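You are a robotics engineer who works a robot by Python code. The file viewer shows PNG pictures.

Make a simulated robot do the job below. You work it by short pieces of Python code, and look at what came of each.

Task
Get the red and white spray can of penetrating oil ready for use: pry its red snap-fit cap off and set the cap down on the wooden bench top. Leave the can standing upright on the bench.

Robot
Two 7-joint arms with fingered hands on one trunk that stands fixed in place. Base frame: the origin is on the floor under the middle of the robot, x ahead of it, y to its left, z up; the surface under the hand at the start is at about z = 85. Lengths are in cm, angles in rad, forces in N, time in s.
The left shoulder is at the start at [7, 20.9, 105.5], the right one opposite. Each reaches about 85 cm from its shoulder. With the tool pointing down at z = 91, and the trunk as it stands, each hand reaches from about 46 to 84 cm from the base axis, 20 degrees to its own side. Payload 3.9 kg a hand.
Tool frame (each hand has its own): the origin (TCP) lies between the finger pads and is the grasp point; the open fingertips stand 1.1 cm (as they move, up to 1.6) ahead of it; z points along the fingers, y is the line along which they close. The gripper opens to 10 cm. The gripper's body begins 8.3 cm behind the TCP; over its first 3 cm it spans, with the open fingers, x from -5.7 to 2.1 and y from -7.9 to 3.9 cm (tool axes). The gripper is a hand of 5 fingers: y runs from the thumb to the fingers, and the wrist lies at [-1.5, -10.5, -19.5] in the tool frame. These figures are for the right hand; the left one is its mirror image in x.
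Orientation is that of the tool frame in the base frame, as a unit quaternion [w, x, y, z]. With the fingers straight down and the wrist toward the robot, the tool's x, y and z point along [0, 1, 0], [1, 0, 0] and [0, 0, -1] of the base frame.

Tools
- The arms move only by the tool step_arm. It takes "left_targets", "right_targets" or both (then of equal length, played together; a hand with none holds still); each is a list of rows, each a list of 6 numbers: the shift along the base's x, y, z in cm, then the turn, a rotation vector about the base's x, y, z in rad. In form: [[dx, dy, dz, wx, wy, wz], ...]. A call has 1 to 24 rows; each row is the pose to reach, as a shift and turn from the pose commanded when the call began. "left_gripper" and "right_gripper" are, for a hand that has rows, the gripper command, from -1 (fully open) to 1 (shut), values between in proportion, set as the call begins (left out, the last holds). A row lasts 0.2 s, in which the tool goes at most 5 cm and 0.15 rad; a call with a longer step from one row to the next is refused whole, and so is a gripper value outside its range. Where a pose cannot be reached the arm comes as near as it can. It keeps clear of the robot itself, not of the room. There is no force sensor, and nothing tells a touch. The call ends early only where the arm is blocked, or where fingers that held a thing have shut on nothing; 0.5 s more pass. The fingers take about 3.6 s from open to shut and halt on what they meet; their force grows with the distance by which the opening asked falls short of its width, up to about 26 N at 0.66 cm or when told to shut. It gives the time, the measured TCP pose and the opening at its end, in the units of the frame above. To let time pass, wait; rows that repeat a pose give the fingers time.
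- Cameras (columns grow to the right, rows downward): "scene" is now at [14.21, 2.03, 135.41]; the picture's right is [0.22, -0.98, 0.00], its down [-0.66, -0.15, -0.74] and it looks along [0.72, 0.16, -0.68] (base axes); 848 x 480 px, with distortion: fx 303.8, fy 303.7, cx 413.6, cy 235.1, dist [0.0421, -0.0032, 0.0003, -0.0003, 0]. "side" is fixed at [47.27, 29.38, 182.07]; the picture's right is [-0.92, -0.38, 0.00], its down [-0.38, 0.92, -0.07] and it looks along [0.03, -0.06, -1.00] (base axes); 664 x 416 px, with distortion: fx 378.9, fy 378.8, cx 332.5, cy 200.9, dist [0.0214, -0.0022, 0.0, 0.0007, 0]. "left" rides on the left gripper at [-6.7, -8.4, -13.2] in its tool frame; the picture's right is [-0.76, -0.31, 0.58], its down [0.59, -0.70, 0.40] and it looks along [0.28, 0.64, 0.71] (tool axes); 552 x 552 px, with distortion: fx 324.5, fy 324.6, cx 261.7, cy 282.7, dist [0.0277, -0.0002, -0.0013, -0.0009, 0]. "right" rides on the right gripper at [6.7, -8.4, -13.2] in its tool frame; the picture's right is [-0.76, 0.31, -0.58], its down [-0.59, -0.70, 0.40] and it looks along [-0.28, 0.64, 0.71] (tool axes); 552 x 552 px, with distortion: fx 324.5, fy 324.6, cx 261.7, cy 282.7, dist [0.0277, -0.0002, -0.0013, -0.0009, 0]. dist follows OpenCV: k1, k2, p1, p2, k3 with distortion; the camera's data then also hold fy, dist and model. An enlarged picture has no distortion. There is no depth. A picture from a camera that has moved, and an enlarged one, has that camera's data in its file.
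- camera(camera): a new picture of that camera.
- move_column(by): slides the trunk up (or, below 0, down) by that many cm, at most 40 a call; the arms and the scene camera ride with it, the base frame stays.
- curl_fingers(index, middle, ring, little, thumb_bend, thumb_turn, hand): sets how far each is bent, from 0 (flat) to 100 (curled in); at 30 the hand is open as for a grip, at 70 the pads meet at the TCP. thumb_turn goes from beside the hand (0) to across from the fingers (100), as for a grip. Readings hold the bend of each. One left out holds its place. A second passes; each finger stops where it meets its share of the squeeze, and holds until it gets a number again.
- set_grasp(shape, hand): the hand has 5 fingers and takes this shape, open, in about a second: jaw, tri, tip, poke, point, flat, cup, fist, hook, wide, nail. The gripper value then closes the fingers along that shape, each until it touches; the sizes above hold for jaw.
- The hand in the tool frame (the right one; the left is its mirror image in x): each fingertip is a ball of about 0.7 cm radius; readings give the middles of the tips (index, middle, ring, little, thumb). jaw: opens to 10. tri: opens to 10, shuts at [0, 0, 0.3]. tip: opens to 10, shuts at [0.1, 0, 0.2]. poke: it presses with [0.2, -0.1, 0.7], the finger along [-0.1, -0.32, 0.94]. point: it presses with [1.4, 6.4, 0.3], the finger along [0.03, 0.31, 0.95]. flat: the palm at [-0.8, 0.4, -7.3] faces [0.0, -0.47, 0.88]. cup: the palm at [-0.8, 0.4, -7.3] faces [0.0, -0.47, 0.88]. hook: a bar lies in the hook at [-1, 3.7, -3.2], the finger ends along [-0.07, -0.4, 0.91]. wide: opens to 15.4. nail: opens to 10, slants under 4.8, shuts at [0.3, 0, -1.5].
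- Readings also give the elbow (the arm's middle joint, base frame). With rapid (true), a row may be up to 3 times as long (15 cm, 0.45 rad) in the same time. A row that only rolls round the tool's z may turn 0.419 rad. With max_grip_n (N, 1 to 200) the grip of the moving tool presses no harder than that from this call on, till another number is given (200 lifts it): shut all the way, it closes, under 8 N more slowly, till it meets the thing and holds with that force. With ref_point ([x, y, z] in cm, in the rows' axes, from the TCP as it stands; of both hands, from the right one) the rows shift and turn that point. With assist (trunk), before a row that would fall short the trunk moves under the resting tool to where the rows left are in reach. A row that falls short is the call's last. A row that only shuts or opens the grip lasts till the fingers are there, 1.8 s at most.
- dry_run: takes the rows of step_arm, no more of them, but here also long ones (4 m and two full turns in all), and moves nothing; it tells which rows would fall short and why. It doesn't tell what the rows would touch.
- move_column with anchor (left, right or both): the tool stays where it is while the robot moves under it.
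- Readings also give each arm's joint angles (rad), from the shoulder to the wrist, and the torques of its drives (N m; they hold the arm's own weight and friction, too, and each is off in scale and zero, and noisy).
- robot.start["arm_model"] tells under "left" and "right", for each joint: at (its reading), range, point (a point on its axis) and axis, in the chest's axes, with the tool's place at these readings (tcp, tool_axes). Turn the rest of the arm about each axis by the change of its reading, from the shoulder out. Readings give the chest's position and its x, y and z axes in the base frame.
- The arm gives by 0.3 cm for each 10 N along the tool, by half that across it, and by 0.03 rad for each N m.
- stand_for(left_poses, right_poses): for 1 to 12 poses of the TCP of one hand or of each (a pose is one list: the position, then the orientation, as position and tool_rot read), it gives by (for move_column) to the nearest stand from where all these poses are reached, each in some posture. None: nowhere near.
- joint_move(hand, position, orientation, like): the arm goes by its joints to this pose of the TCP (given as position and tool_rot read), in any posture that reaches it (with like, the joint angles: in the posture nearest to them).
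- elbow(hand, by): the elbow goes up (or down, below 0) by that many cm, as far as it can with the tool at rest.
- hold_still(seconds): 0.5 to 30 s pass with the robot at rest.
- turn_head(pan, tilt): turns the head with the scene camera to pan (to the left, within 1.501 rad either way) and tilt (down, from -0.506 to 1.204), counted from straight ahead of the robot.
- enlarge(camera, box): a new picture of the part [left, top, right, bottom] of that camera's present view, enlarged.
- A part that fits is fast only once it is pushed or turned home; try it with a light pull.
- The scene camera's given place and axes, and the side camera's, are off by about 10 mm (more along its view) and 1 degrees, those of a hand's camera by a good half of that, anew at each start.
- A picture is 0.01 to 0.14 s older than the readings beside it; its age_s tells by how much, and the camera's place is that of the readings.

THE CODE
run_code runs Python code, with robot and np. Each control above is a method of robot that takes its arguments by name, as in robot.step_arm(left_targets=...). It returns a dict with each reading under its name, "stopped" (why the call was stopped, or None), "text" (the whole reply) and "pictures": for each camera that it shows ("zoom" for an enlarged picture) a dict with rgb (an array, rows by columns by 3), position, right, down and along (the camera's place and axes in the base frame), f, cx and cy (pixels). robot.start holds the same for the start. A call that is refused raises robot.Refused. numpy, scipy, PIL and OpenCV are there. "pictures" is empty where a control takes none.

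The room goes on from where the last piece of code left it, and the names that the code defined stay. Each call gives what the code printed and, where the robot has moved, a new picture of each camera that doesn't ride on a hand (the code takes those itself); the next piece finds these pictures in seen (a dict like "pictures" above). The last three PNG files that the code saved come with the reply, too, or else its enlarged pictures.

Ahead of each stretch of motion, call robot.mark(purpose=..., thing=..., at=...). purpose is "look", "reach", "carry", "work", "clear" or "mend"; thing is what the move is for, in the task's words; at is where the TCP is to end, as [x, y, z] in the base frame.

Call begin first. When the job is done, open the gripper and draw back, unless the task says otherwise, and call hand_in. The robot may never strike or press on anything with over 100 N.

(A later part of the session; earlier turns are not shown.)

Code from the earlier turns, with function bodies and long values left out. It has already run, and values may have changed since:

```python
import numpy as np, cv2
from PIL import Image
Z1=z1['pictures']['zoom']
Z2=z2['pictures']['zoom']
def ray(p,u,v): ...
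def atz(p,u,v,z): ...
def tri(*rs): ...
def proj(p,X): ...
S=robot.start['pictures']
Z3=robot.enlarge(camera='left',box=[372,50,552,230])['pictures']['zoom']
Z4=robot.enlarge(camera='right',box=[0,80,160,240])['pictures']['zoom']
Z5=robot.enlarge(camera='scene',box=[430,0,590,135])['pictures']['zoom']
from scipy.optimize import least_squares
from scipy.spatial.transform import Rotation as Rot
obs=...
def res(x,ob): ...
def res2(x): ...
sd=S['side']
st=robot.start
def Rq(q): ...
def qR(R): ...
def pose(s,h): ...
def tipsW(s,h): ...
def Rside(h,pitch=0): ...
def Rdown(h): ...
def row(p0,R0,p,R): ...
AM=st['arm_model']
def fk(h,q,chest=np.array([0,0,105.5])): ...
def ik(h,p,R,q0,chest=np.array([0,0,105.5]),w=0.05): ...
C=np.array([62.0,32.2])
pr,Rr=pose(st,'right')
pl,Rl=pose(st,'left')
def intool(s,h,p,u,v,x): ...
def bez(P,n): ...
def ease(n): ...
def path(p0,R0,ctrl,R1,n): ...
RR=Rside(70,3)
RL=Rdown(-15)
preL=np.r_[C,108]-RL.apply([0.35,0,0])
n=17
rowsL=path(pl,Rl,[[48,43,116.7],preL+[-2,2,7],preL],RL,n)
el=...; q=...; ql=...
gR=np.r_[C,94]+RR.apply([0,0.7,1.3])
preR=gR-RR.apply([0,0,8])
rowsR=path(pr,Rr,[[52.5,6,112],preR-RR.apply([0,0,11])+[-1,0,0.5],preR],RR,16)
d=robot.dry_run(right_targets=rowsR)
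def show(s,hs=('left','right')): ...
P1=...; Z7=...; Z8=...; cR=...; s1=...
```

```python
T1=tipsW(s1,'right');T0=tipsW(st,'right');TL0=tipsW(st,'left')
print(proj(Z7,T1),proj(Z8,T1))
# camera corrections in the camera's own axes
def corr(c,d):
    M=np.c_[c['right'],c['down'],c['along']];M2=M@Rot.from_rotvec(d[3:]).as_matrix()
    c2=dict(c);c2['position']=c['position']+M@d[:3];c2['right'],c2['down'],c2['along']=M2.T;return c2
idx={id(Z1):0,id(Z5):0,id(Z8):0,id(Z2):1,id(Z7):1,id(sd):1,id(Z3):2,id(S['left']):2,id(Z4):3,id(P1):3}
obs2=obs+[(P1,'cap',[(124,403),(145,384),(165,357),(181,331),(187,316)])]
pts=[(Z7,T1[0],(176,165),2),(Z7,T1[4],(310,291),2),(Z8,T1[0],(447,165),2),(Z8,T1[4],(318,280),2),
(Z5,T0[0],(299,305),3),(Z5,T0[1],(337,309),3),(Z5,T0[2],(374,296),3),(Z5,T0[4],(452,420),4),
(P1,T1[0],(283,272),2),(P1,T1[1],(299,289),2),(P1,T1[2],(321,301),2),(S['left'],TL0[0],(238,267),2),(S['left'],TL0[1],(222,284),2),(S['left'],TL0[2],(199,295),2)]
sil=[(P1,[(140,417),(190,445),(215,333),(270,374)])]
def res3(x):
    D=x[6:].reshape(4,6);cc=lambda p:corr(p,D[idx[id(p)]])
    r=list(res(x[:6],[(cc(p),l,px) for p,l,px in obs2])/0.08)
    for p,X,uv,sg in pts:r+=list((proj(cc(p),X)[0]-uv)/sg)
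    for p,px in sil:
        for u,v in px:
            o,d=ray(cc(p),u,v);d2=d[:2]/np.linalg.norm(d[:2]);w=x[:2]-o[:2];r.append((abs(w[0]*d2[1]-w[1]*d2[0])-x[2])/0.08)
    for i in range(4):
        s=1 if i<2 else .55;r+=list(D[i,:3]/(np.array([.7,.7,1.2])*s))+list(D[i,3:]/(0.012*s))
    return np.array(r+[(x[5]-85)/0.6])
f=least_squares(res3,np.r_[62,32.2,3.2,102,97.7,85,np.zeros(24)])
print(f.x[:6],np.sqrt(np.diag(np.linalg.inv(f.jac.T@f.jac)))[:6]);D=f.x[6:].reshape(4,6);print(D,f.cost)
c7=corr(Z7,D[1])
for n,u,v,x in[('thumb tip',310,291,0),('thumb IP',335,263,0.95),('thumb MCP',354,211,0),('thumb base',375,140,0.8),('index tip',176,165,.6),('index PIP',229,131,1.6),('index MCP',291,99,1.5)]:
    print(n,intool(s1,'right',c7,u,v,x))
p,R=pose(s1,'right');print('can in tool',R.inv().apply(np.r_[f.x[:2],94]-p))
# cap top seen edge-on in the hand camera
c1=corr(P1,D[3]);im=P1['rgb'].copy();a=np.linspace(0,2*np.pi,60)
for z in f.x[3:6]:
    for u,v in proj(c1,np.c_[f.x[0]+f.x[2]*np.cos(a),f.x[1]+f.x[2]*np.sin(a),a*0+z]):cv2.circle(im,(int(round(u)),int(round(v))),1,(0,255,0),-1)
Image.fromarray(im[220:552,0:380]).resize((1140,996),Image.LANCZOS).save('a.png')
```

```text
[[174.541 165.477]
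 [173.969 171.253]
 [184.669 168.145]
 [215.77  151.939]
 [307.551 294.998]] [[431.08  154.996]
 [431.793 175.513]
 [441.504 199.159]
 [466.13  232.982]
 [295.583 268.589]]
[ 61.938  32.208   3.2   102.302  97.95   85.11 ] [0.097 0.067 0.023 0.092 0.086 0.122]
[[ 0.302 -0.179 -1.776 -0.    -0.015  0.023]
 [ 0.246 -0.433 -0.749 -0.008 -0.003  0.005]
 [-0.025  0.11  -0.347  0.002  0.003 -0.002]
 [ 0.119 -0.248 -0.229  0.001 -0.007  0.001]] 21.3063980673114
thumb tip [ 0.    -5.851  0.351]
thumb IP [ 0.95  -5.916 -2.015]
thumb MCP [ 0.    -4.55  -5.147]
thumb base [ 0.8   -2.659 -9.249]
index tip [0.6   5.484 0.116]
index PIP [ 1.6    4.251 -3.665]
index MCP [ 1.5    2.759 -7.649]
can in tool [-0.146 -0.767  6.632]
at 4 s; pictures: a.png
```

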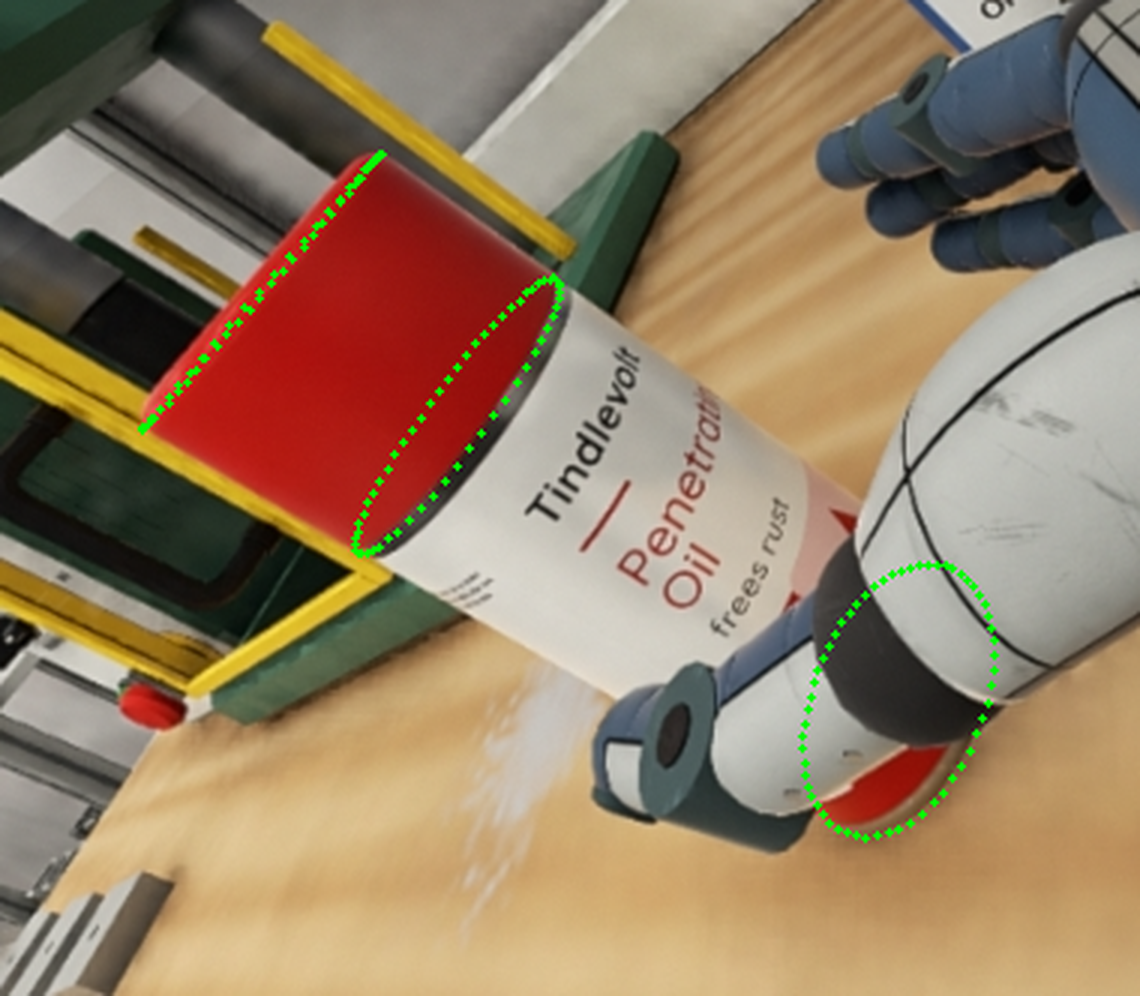

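```python
C=np.array([61.94,32.21]);ZT,ZC,ZB=102.5,97.95,85.1
gR=np.r_[C,94]+RR.apply([0,0.5,1.1])
rows=[[float(v) for v in np.r_[(gR-cR)*t,0,0,0]] for t in(0.2,0.5,0.78,0.94,1)]
robot.mark(purpose='reach',thing='spray can of penetrating oil',at=[float(v) for v in gR])
s2=robot.step_arm(right_targets=rows);cR=gR.copy();show(s2,['right'])
if s2['stopped'] is None:
    s3=robot.step_arm(right_targets=[[0]*6],right_gripper=1);show(s3,['right'])
def look(hand='right',sb=[230,160,330,240],cb=[270,160,400,265]):
    P=robot.camera(camera=hand)['pictures'][hand]
    A=robot.enlarge(camera='side',box=sb)['pictures']['zoom']
    B=robot.enlarge(camera='scene',box=cb)['pictures']['zoom']
    Image.fromarray(P['rgb']).save('a.png');Image.fromarray(A['rgb']).save('b.png');Image.fromarray(B['rgb']).save('c.png')
    return P,A,B
P2,A2,B2=look()
```

```text
t 5.2 stopped None chest [-0.07, 0.04, 105.63]
  right position [62.9, 32.92, 94.02]
  right tool_rot [-0.394, 0.593, 0.417, 0.565]
  right finger_gap 10.01
  right bend [30.0, 30.0, 30.0, 30.0, 30.0, 98.0]
  right fingertips [[0.6, 5.53, -0.01], [-1.16, 5.69, 0.39], [-2.77, 5.66, -0.11], [-4.33, 5.2, -2.15], [-0.04, -5.81, 0.37]]
  right joint angles [1.702, -0.3, 0.995, 1.084, -0.272, 0.892, 0.38]
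  right joint torques [17.15, 2.56, 7.49, -3.54, -0.97, 0.51, -0.06]
t 7.9 stopped None chest [-0.06, 0.04, 105.62]
  right position [62.95, 32.99, 94.05]
  right tool_rot [-0.393, 0.592, 0.42, 0.565]
  right finger_gap 4.7
  right bend [52.0, 53.0, 52.0, 55.0, 48.0, 98.0]
  right fingertips [[0.61, 2.99, 0.45], [-1.11, 2.82, 0.44], [-2.79, 2.99, 0.02], [-4.31, 2.88, -1.27], [0.17, -3.99, 0.39]]
  right joint angles [1.702, -0.3, 0.993, 1.082, -0.276, 0.892, 0.382]
  right joint torques [16.27, 1.3, 7.19, -3.37, -0.7, 0.39, 0.09]
at 8 s; pictures: scene, side, a.png, b.png, c.png
```

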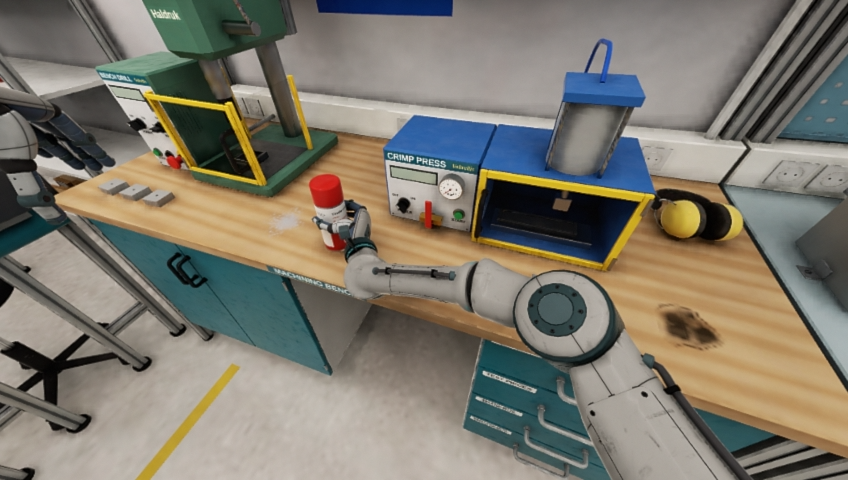

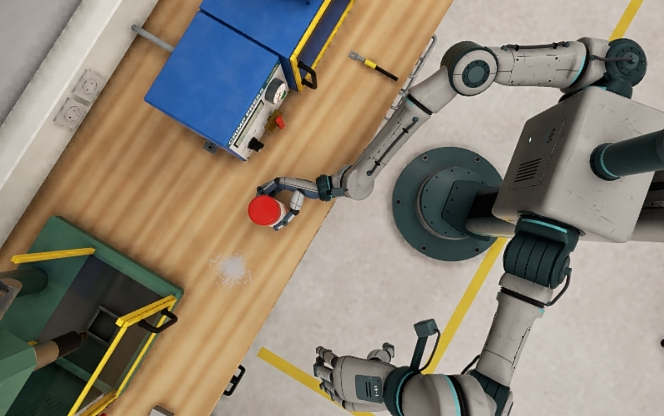

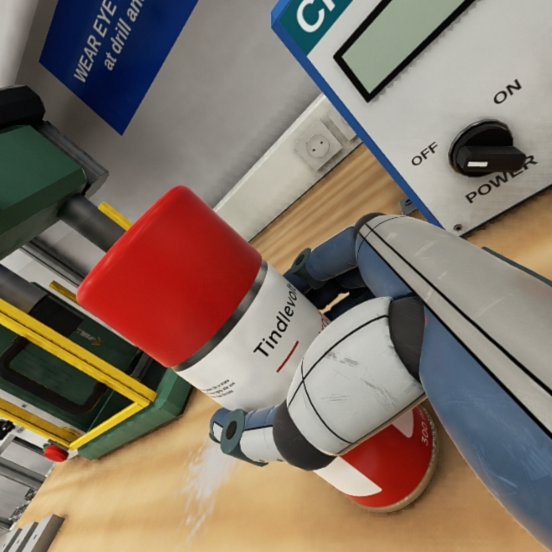

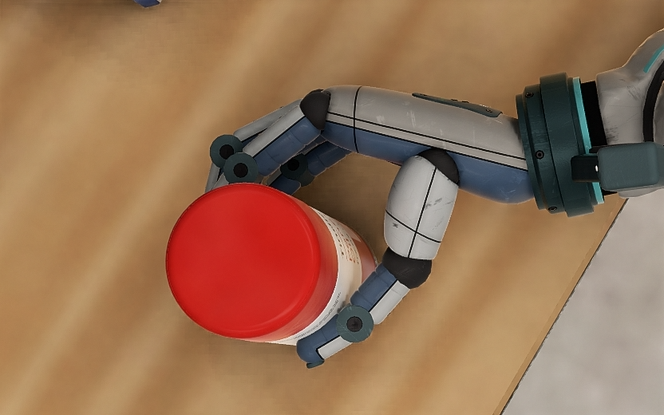

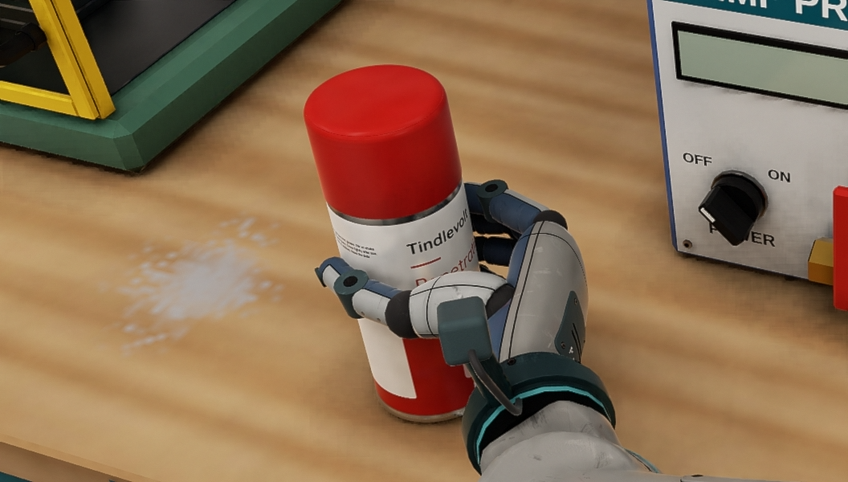

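```python
def redmask(im):
    f=im.astype(float);return ((f[...,0]>2.6*f[...,1])&(f[...,0]>2.6*f[...,2])&(f[...,0]>60)).astype(np.uint8)
a2=corr(A2,D[1]);b2=corr(B2,D[0]);p2=corr(P2,D[3])
z2c=corr(Z2,D[1]);z1c=corr(Z1,D[0])
print('top before',atz(z2c,297,202,102.3),atz(z1c,371,105,102.3))
print('top now',atz(a2,243.5,260.5,102.3),atz(b2,375.5,102.5,102.3))
for n,u,v,x in[('thumb IP',354,324,1.05),('thumb MCP',408,268,0),('index PIP',241,170,1.6),('middle PIP',226,151,-.2),('little PIP',292,167,-3.4)]:
    print(n,intool(s3,'right',a2,u,v,x))
def fitcan(ob,x0):
    def r(x):
        ax=np.array([x[3],x[4],1]);ax/=np.linalg.norm(ax);out=[]
        for p,h,px in ob:
            c=x[:3]+ax*h
            for u,v in px:
                o,d=ray(p,u,v);q=o+d*((c-o)@ax)/(d@ax);out.append(np.linalg.norm(q-c)-3.2)
        return out
    s=least_squares(r,x0);return s.x,np.abs(s.fun).max()
ob=[(a2,17.2,[(166,262),(190,204),(245,182),(190,317),(245,338),(321,260)]),
(b2,17.2,[(304,114),(315,91),(345,71),(390,64),(425,72),(443,89)]),
(b2,12.85,[(328,205),(352,217),(382,220),(412,215),(443,198),(461,181)]),
(b2,0,[(380,402),(400,417),(430,422),(458,416)]),
(p2,12.85,[(176,367),(205,345),(232,315),(254,282),(262,260)]),
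(p2,0,[(360,505),(390,514),(420,495),(437,462)])]
print(fitcan(ob,[61.9,32.2,85.1,0,0]))
```

```text
top before [ 61.936  32.238 102.3  ] [ 61.946  32.122 102.3  ]
top now [ 62.195  32.047 102.3  ] [ 62.205  31.961 102.3  ]
thumb IP [ 1.05  -4.802 -1.697]
thumb MCP [ 0.    -4.837 -5.062]
index PIP [ 1.6    3.472 -3.48 ]
middle PIP [-0.2    4.894 -3.448]
little PIP [-3.4    2.7   -4.593]
(array([61.817, 32.353, 85.073,  0.027, -0.019]), np.float64(0.25132127392857795))
at 8 s; pictures: none, as the robot has not moved
```

```python
RL=Rdown(-20)
capC=np.array([62.2,32.06])
gL=np.r_[capC,99.8]-RL.apply([0.3,-0.15,0])
preL=gL+[0,0,6]
rowsL=path(pl,Rl,[[50,40,117],preL+[-1.5,1,8],preL],RL,12)
d=robot.dry_run(left_targets=rowsL);print(d['text'])
if 'every row' in d['text']:
    robot.mark(purpose='reach',thing='red snap-fit cap',at=[float(v) for v in gL])
    s4=robot.step_arm(left_targets=rowsL,left_gripper=-1);cL=preL.copy();show(s4);print(preL,qR(RL))
    P3,A3,B3=look('left',cb=[250,120,410,265])
    P3r=robot.camera(camera='right')['pictures']['right']
    Image.fromarray(np.hstack([P3['rgb'],P3r['rgb']])).save('a.png')
```

```text
every row is in reach
left fingertips at the last pose, as now bent (base frame): [[67.3, 29.2, 105.8], [68.0, 30.8, 105.4], [68.7, 32.3, 105.8], [68.8, 33.9, 107.9], [56.8, 33.7, 105.5]]
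t 10.8 stopped None chest [-0.09, 0.06, 105.64]
  left position [62.27, 31.61, 105.69]
  left tool_rot [0.0, 0.819, 0.574, -0.001]
  left finger_gap 9.97
  left bend [30.0, 30.0, 30.0, 30.0, 30.0, 98.0]
  left fingertips [[-0.56, 5.5, -0.04], [1.14, 5.7, 0.41], [2.85, 5.82, 0.04], [4.3, 5.4, -2.09], [0.03, -5.82, 0.24]]
  left joint angles [1.876, 1.042, 1.709, 1.363, -1.016, -1.613, 0.48]
  left joint torques [13.71, -2.6, 7.76, -1.37, 0.0, 0.62, -0.04]
  right position [62.74, 32.92, 94.01]
  right tool_rot [-0.394, 0.593, 0.417, 0.564]
  right finger_gap 4.64
  right bend [51.0, 52.0, 51.0, 52.0, 49.0, 100.0]
  right fingertips [[0.63, 3.08, 0.4], [-1.09, 2.97, 0.37], [-2.7, 3.12, 0.07], [-4.3, 3.11, -1.23], [0.03, -3.91, 0.43]]
  right joint angles [1.703, -0.3, 0.995, 1.084, -0.269, 0.892, 0.379]
  right joint torques [16.12, 2.86, 6.66, -4.62, -0.76, 0.54, 0.08]
[ 62.238  31.727 105.8  ] [np.float64(0.0), np.float64(0.8191520442889917), np.float64(0.5735764363510462), np.float64(0.0)]
at 11 s; pictures: scene, side, b.png, c.png, a.png
```

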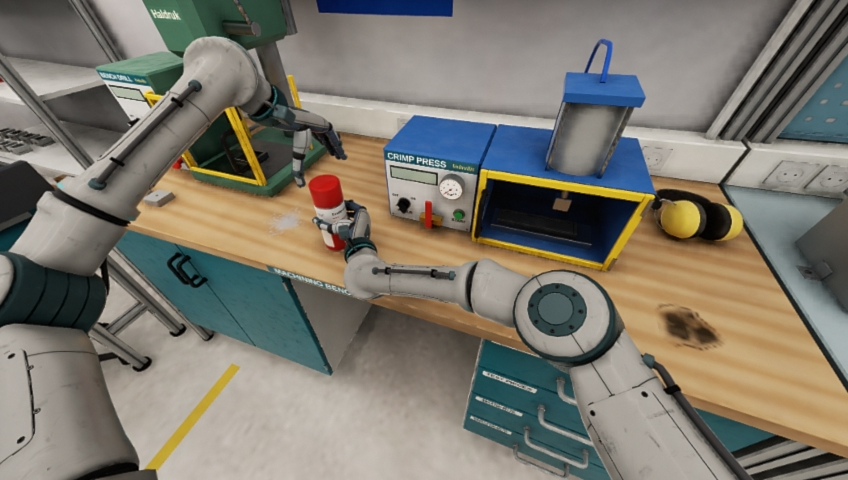

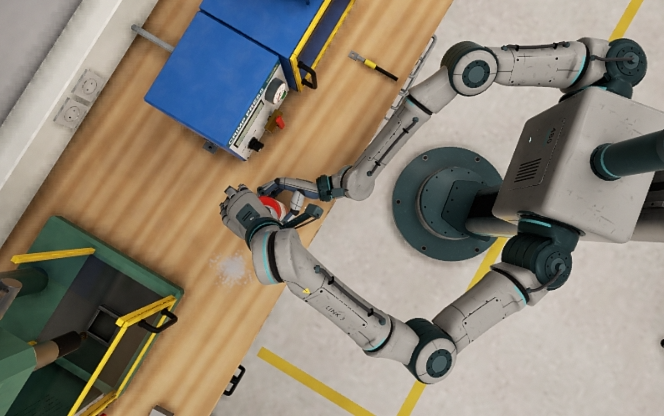

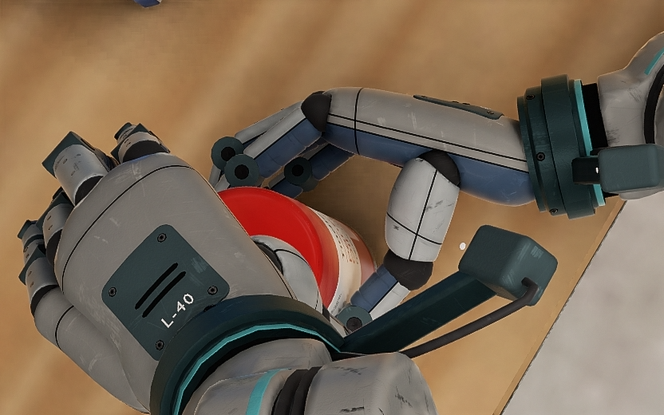

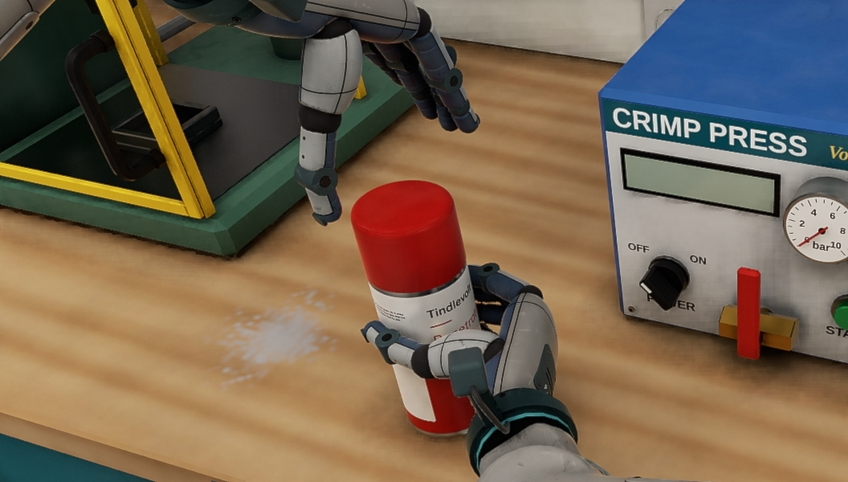

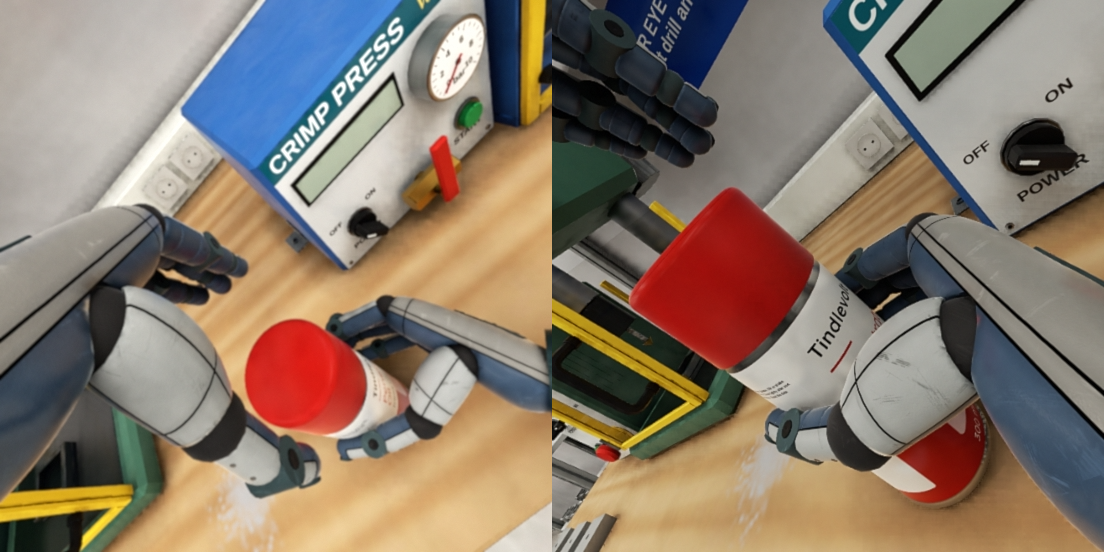

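```python
b3=corr(B3,D[0]);p3=corr(P3,D[2]);p3r=corr(P3r,D[3])
TL=tipsW(s4,'left')
print(proj(b3,TL),proj(p3r,TL)+[552,0])
X,e=tri(ray(b3,402.5,207.5),ray(p3,289,373));print(X,e,atz(b3,402.5,207.5,102.3),atz(p3,289,373,102.3))
p,R=pose(s4,'left');print(R.inv().apply(X-p))
```

```text
[[466.438 121.726]
 [450.028 120.534]
 [430.643 108.409]
 [402.575  75.412]
 [326.556 207.715]] [[695.823 107.084]
 [693.726 137.588]
 [678.238 152.819]
 [631.464 144.21 ]
 [455.628 286.369]]
[ 62.028  32.248 102.222] [np.float64(0.1610353102714379), np.float64(0.1610353102714521)] [ 62.056  32.079 102.3  ] [ 61.866  32.346 102.3  ]
[ 0.523 -0.441  3.468]
at 11 s; pictures: none, as the robot has not moved
```

```python
capC=np.array([62.03,32.16])
gL=np.r_[capC,99.85]-RL.apply([0.3,-0.15,0])
rows=[[float(v) for v in np.r_[(gL-cL)*t,0,0,0]] for t in(0.25,0.62,0.9,1)]
robot.mark(purpose='reach',thing='red snap-fit cap',at=[float(v) for v in gL])
s5=robot.step_arm(left_targets=rows);cL=gL.copy();show(s5,['left'])
if s5['stopped'] is None:
    s6=robot.step_arm(left_targets=[[0]*6],left_gripper=1);show(s6)
def look2(cb=[260,140,400,265],sb=[215,160,335,260]):
    P,A,B=look('left',sb=sb,cb=cb)
    Pr=robot.camera(camera='right')['pictures']['right']
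    Image.fromarray(np.hstack([P['rgb'],Pr['rgb']])).save('a.png');return P,Pr,A,B
V4=look2()
```

```text
t 12.0 stopped None chest [-0.09, 0.06, 105.64]
  left position [62.12, 31.79, 99.96]
  left tool_rot [0.0, 0.819, 0.574, 0.0]
  left finger_gap 9.97
  left bend [30.0, 30.0, 30.0, 30.0, 30.0, 98.0]
  left fingertips [[-0.56, 5.5, -0.04], [1.14, 5.7, 0.41], [2.85, 5.82, 0.04], [4.3, 5.4, -2.09], [0.03, -5.82, 0.24]]
  left joint angles [1.801, 1.122, 1.655, 1.475, -1.093, -1.452, 0.436]
  left joint torques [13.67, -1.27, 8.32, -1.19, 0.11, 0.62, -0.02]
t 14.3 stopped None chest [-0.09, 0.06, 105.64]
  left position [62.01, 31.8, 99.88]
  left tool_rot [-0.002, 0.819, 0.573, -0.001]
  left finger_gap 5.64
  left bend [47.0, 48.0, 51.0, 52.0, 48.0, 100.0]
  left fingertips [[-0.64, 3.49, 0.44], [1.12, 3.5, 0.39], [2.74, 3.11, 0.11], [4.4, 3.2, -1.25], [0.0, -3.77, 0.39]]
  left joint angles [1.803, 1.121, 1.653, 1.471, -1.089, -1.459, 0.44]
  left joint torques [13.79, -2.75, 8.21, -1.45, 0.08, 0.97, 0.06]
  right position [62.79, 32.9, 94.0]
  right tool_rot [-0.394, 0.594, 0.417, 0.564]
  right finger_gap 4.66
  right bend [51.0, 52.0, 51.0, 52.0, 49.0, 100.0]
  right fingertips [[0.63, 3.08, 0.4], [-1.09, 2.97, 0.37], [-2.7, 3.12, 0.07], [-4.24, 3.22, -1.21], [-0.12, -3.93, 0.43]]
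  right joint angles [1.703, -0.302, 0.995, 1.082, -0.269, 0.89, 0.379]
  right joint torques [16.67, 1.76, 6.96, -3.42, -0.8, 0.47, -0.02]
at 14 s; pictures: scene, side, b.png, c.png, a.png
```

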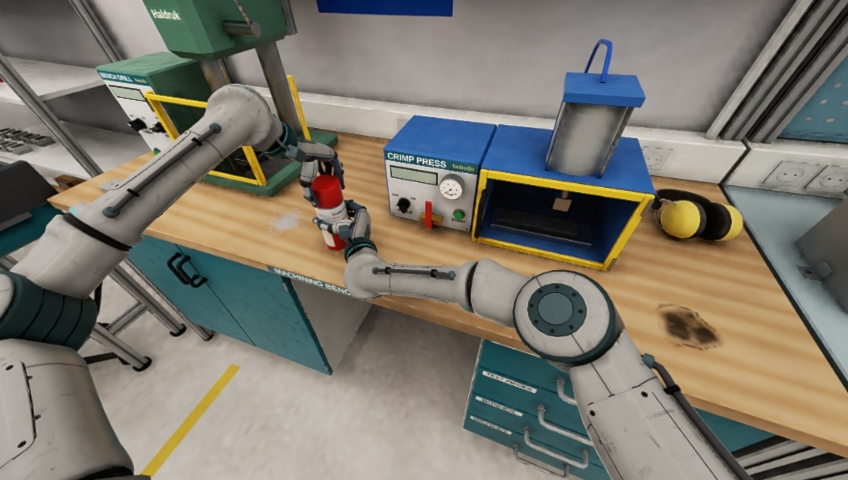

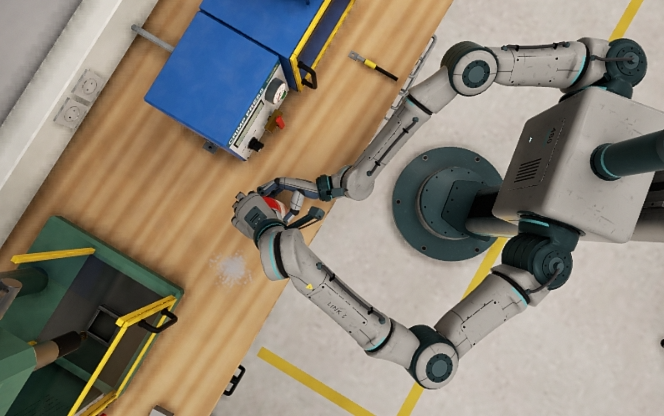

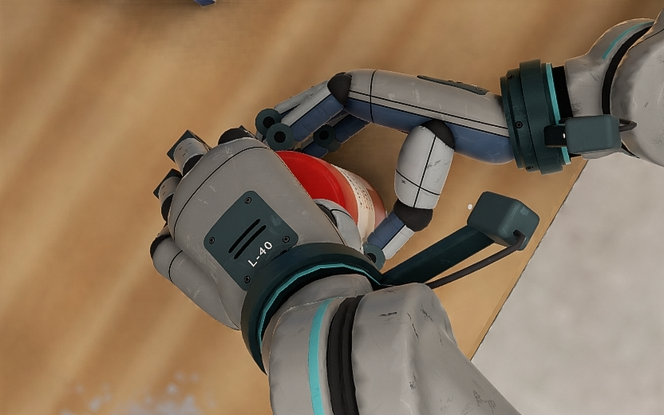

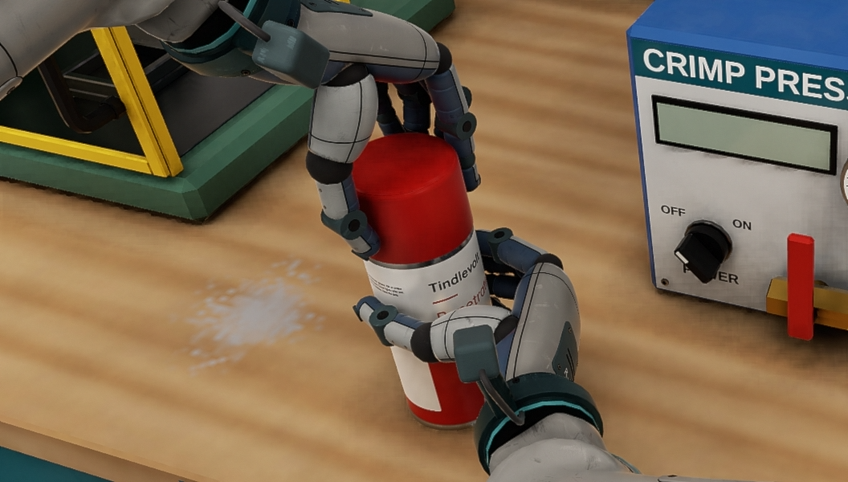

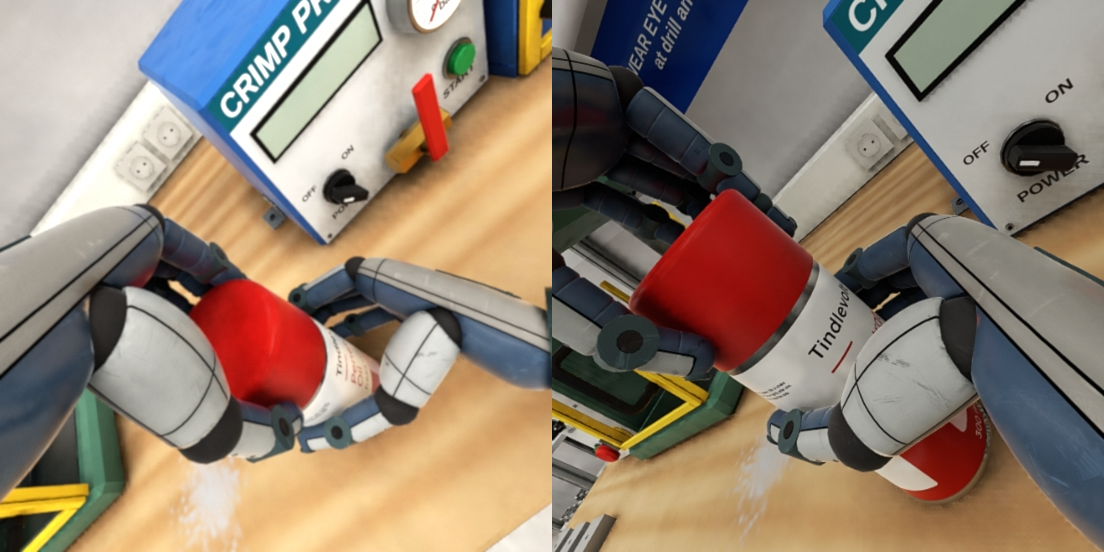

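```python
u=RL.apply([0,1,0]);axp=np.cross(u,[0,0,1]);hinge=np.r_[capC,ZC]-3.2*u
def pry(a,l):
    Q=Rot.from_rotvec(axp*a);return hinge+Q.apply(gL-hinge)+[0,0,l],Q*RL
cRL=RL
P=[pry(0.16*t,0.7*t) for t in np.linspace(0,1,9)[1:]]
rows=[row(cL,cRL,*x) for x in P]
robot.mark(purpose='work',thing='red snap-fit cap',at=[float(v) for v in P[-1][0]])
s7=robot.step_arm(left_targets=rows);cL,cRL=P[-1];show(s7);print(cL,np.array(qR(cRL)))
V5=look2()
```

```text
t 16.2 stopped None chest [-0.08, 0.06, 105.64]
  left position [61.69, 31.95, 101.06]
  left tool_rot [0.066, 0.816, 0.572, 0.046]
  left finger_gap 5.35
  left bend [47.0, 46.0, 52.0, 53.0, 49.0, 100.0]
  left fingertips [[-0.64, 3.49, 0.44], [1.1, 3.63, 0.4], [2.72, 3.01, 0.05], [4.4, 3.2, -1.25], [-0.05, -3.7, 0.43]]
  left joint angles [1.78, 1.244, 1.676, 1.611, -1.171, -1.251, 0.386]
  left joint torques [12.23, -1.49, 8.83, -0.93, 0.02, 0.78, -0.07]
  right position [62.75, 32.91, 94.01]
  right tool_rot [-0.394, 0.593, 0.418, 0.564]
  right finger_gap 4.66
  right bend [51.0, 52.0, 51.0, 51.0, 49.0, 100.0]
  right fingertips [[0.63, 3.08, 0.4], [-1.09, 2.97, 0.37], [-2.7, 3.12, 0.07], [-4.41, 3.25, -1.24], [-0.12, -3.93, 0.43]]
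  right joint angles [1.703, -0.3, 0.995, 1.084, -0.271, 0.89, 0.379]
  right joint torques [16.15, 2.16, 6.95, -4.0, -0.71, 0.24, 0.09]
[ 61.744  31.945 101.059] [0.065 0.817 0.572 0.046]
at 16 s; pictures: scene, side, b.png, c.png, a.png
```

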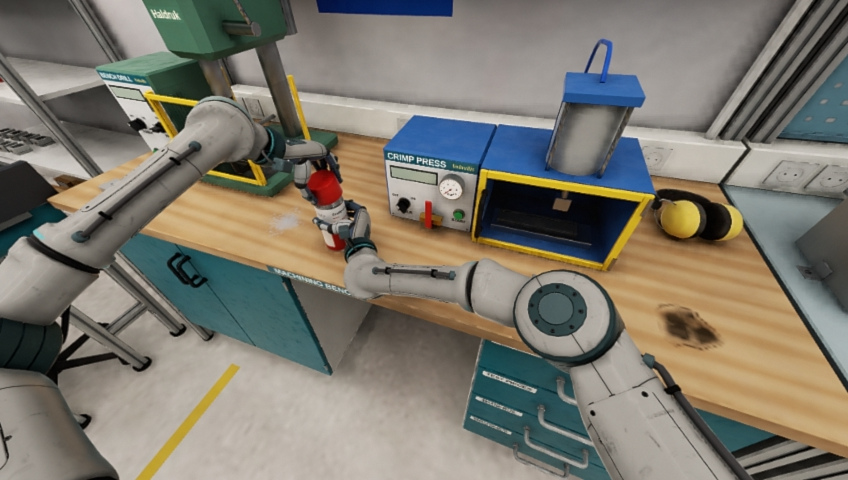

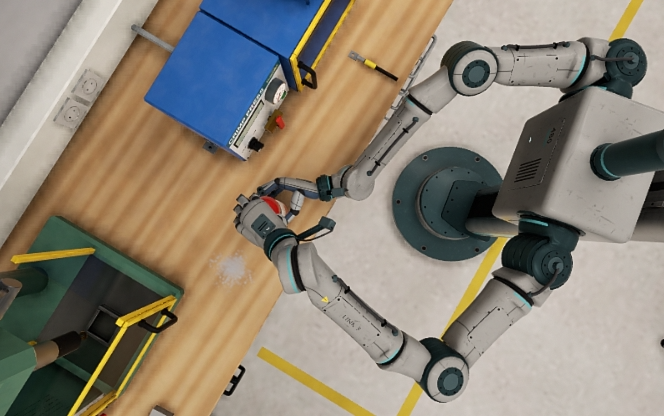

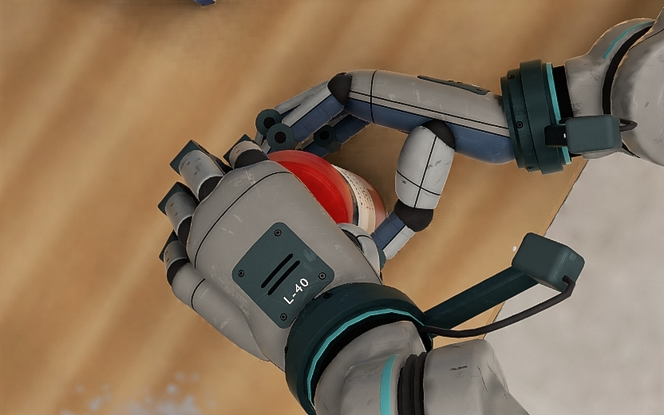

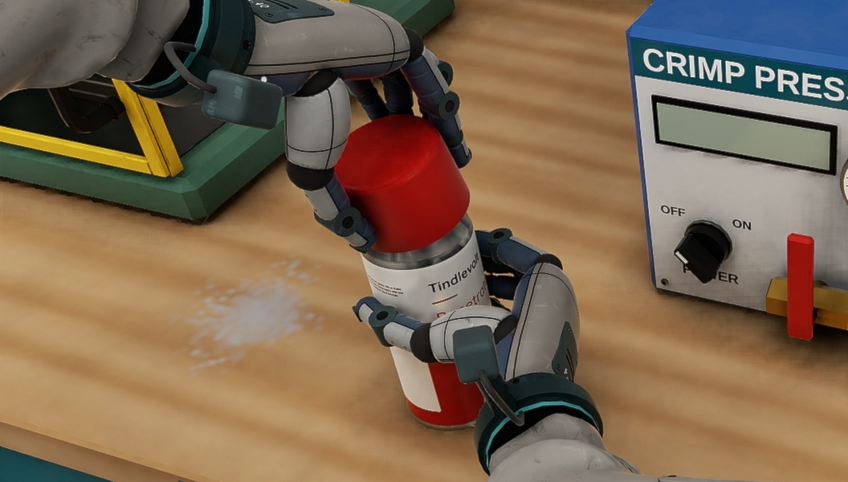

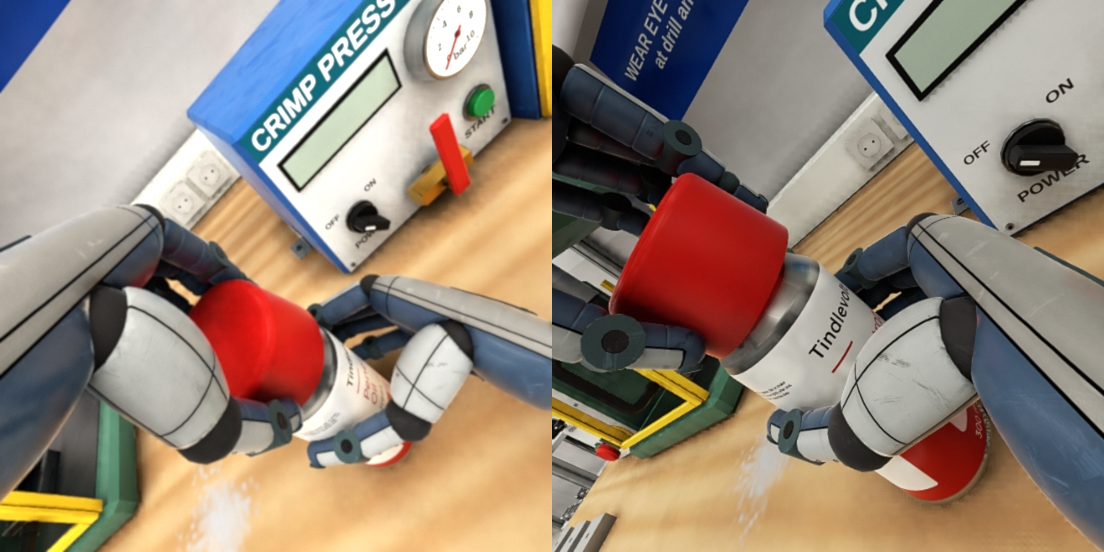

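```python
spot=np.array([60.8,43.8])
setL=np.r_[spot,ZB+(99.87-ZC)]-RL.apply([0.3,-0.15,0])
dxy=setL[:2]-gL[:2]
way=[(0,101.9,.12),(0,103.4,.07),(0,105.1,.03),(.04,106.6,0),(.2,107.4,0),(.45,107.3,0),(.7,106.2,0),(.88,103.9,0),(.97,100.8,0),(1,97.4,0),(1,94,0),(1,91.2,0),(1,89.3,0),(1,88.4,0)]
P=[]
for t,z,a in way:
    p,R=pry(a,0);P.append((np.r_[p[:2]+dxy*t,z],R))
rows=[row(cL,cRL,*x) for x in P]
d=robot.dry_run(left_targets=rows+[row(cL,cRL,setL,RL)]);print(d['text'])
if 'every row' in d['text']:
    robot.mark(purpose='carry',thing='red snap-fit cap',at=[float(v) for v in setL])
    s8=robot.step_arm(left_targets=rows);cL,cRL=P[-1];show(s8);print(cL)
    V6=look2(cb=[240,160,380,270],sb=[215,175,335,285])
```

```text
every row is in reach
left fingertips at the last pose, as now bent (base frame): [[64.0, 41.7, 86.6], [64.7, 43.2, 86.6], [64.6, 44.9, 87.0], [65.4, 46.4, 88.3], [57.4, 44.7, 86.6]]
t 19.3 stopped None chest [0.11, -0.02, 105.44]
  left position [61.01, 43.38, 88.38]
  left tool_rot [0.001, 0.819, 0.573, 0.001]
  left finger_gap 5.35
  left bend [47.0, 46.0, 52.0, 53.0, 49.0, 100.0]
  left fingertips [[-0.64, 3.49, 0.44], [1.1, 3.63, 0.4], [2.67, 3.08, 0.16], [4.4, 3.2, -1.25], [-0.05, -3.7, 0.43]]
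  left joint angles [1.618, 1.293, 1.58, 1.361, -1.049, -1.18, -0.009]
  left joint torques [12.15, 0.29, 8.43, -0.66, 0.21, 0.69, -0.06]
  right position [62.77, 32.89, 93.99]
  right tool_rot [-0.393, 0.593, 0.419, 0.564]
  right finger_gap 4.61
  right bend [51.0, 52.0, 51.0, 52.0, 49.0, 100.0]
  right fingertips [[0.63, 3.08, 0.4], [-1.11, 2.9, 0.49], [-2.7, 3.12, 0.07], [-4.22, 3.25, -1.24], [0.07, -3.89, 0.42]]
  right joint angles [1.705, -0.3, 0.995, 1.086, -0.269, 0.892, 0.377]
  right joint torques [16.33, 1.89, 7.68, -4.41, -0.79, 0.36, -0.02]
[60.838 43.467 88.4  ]
at 19 s; pictures: scene, side, b.png, c.png, a.png
```

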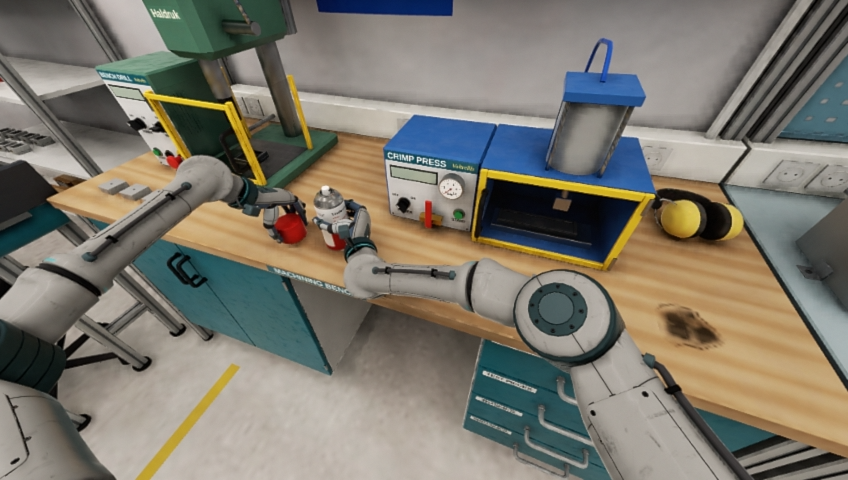

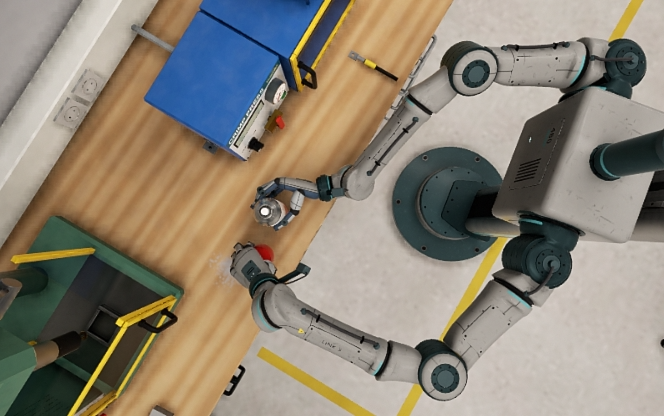

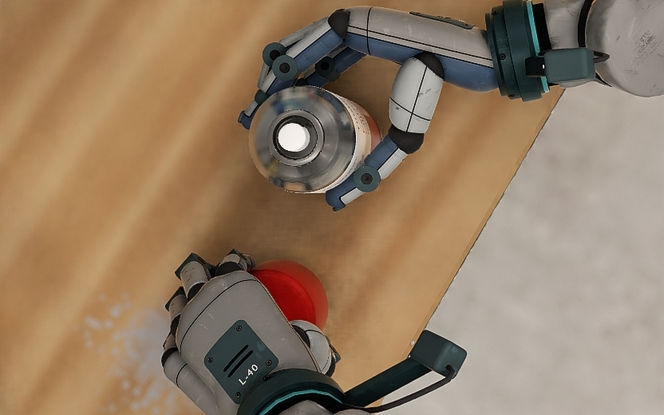

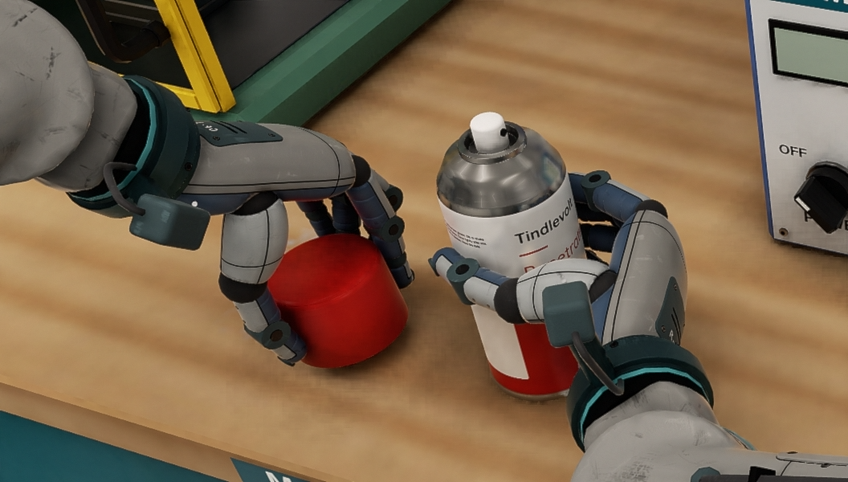

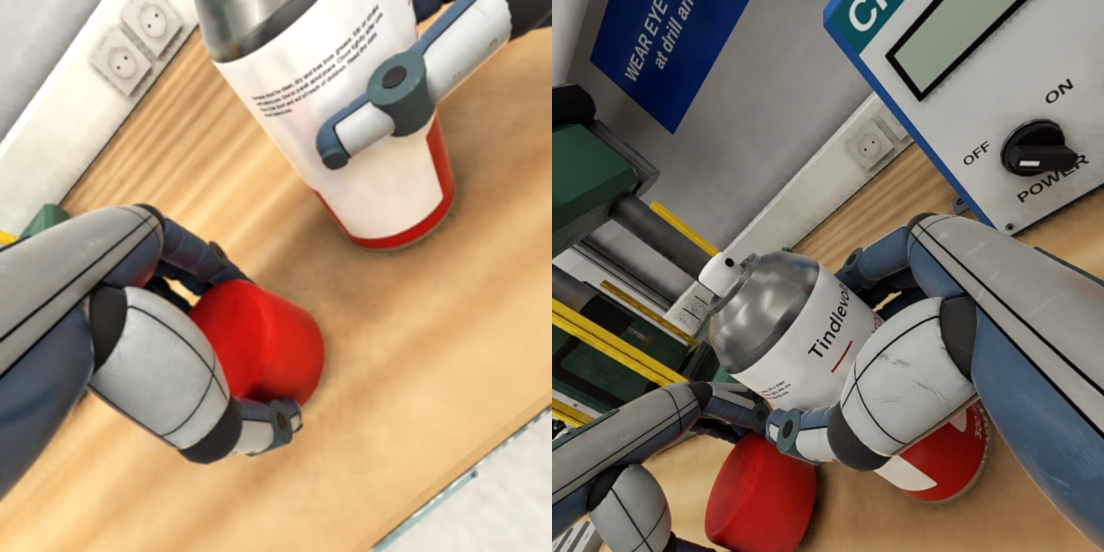

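```python
tgt=np.r_[setL[:2],86.93]
rows=[[float(v) for v in np.r_[(tgt-cL)*t,0,0,0]] for t in(0.45,0.8,1)]
robot.mark(purpose='carry',thing='red snap-fit cap',at=[float(v) for v in tgt])
s9=robot.step_arm(left_targets=rows);cL=tgt;show(s9,['left'])
V7=look2(cb=[240,160,380,270],sb=[215,175,335,285])
```

```text
t 20.2 stopped None chest [-0.01, -0.03, 105.67]
  left position [60.98, 43.44, 87.21]
  left tool_rot [0.0, 0.819, 0.574, 0.002]
  left finger_gap 5.35
  left bend [47.0, 47.0, 52.0, 53.0, 49.0, 100.0]
  left fingertips [[-0.6, 3.61, 0.43], [1.1, 3.63, 0.4], [2.67, 3.08, 0.16], [4.4, 3.2, -1.25], [-0.05, -3.7, 0.43]]
  left joint angles [1.52, 1.293, 1.66, 1.365, -1.08, -1.155, -0.017]
  left joint torques [11.07, 0.8, 6.85, -0.6, 0.05, 0.31, 0.03]
at 20 s; pictures: scene, side, b.png, c.png, a.png
```

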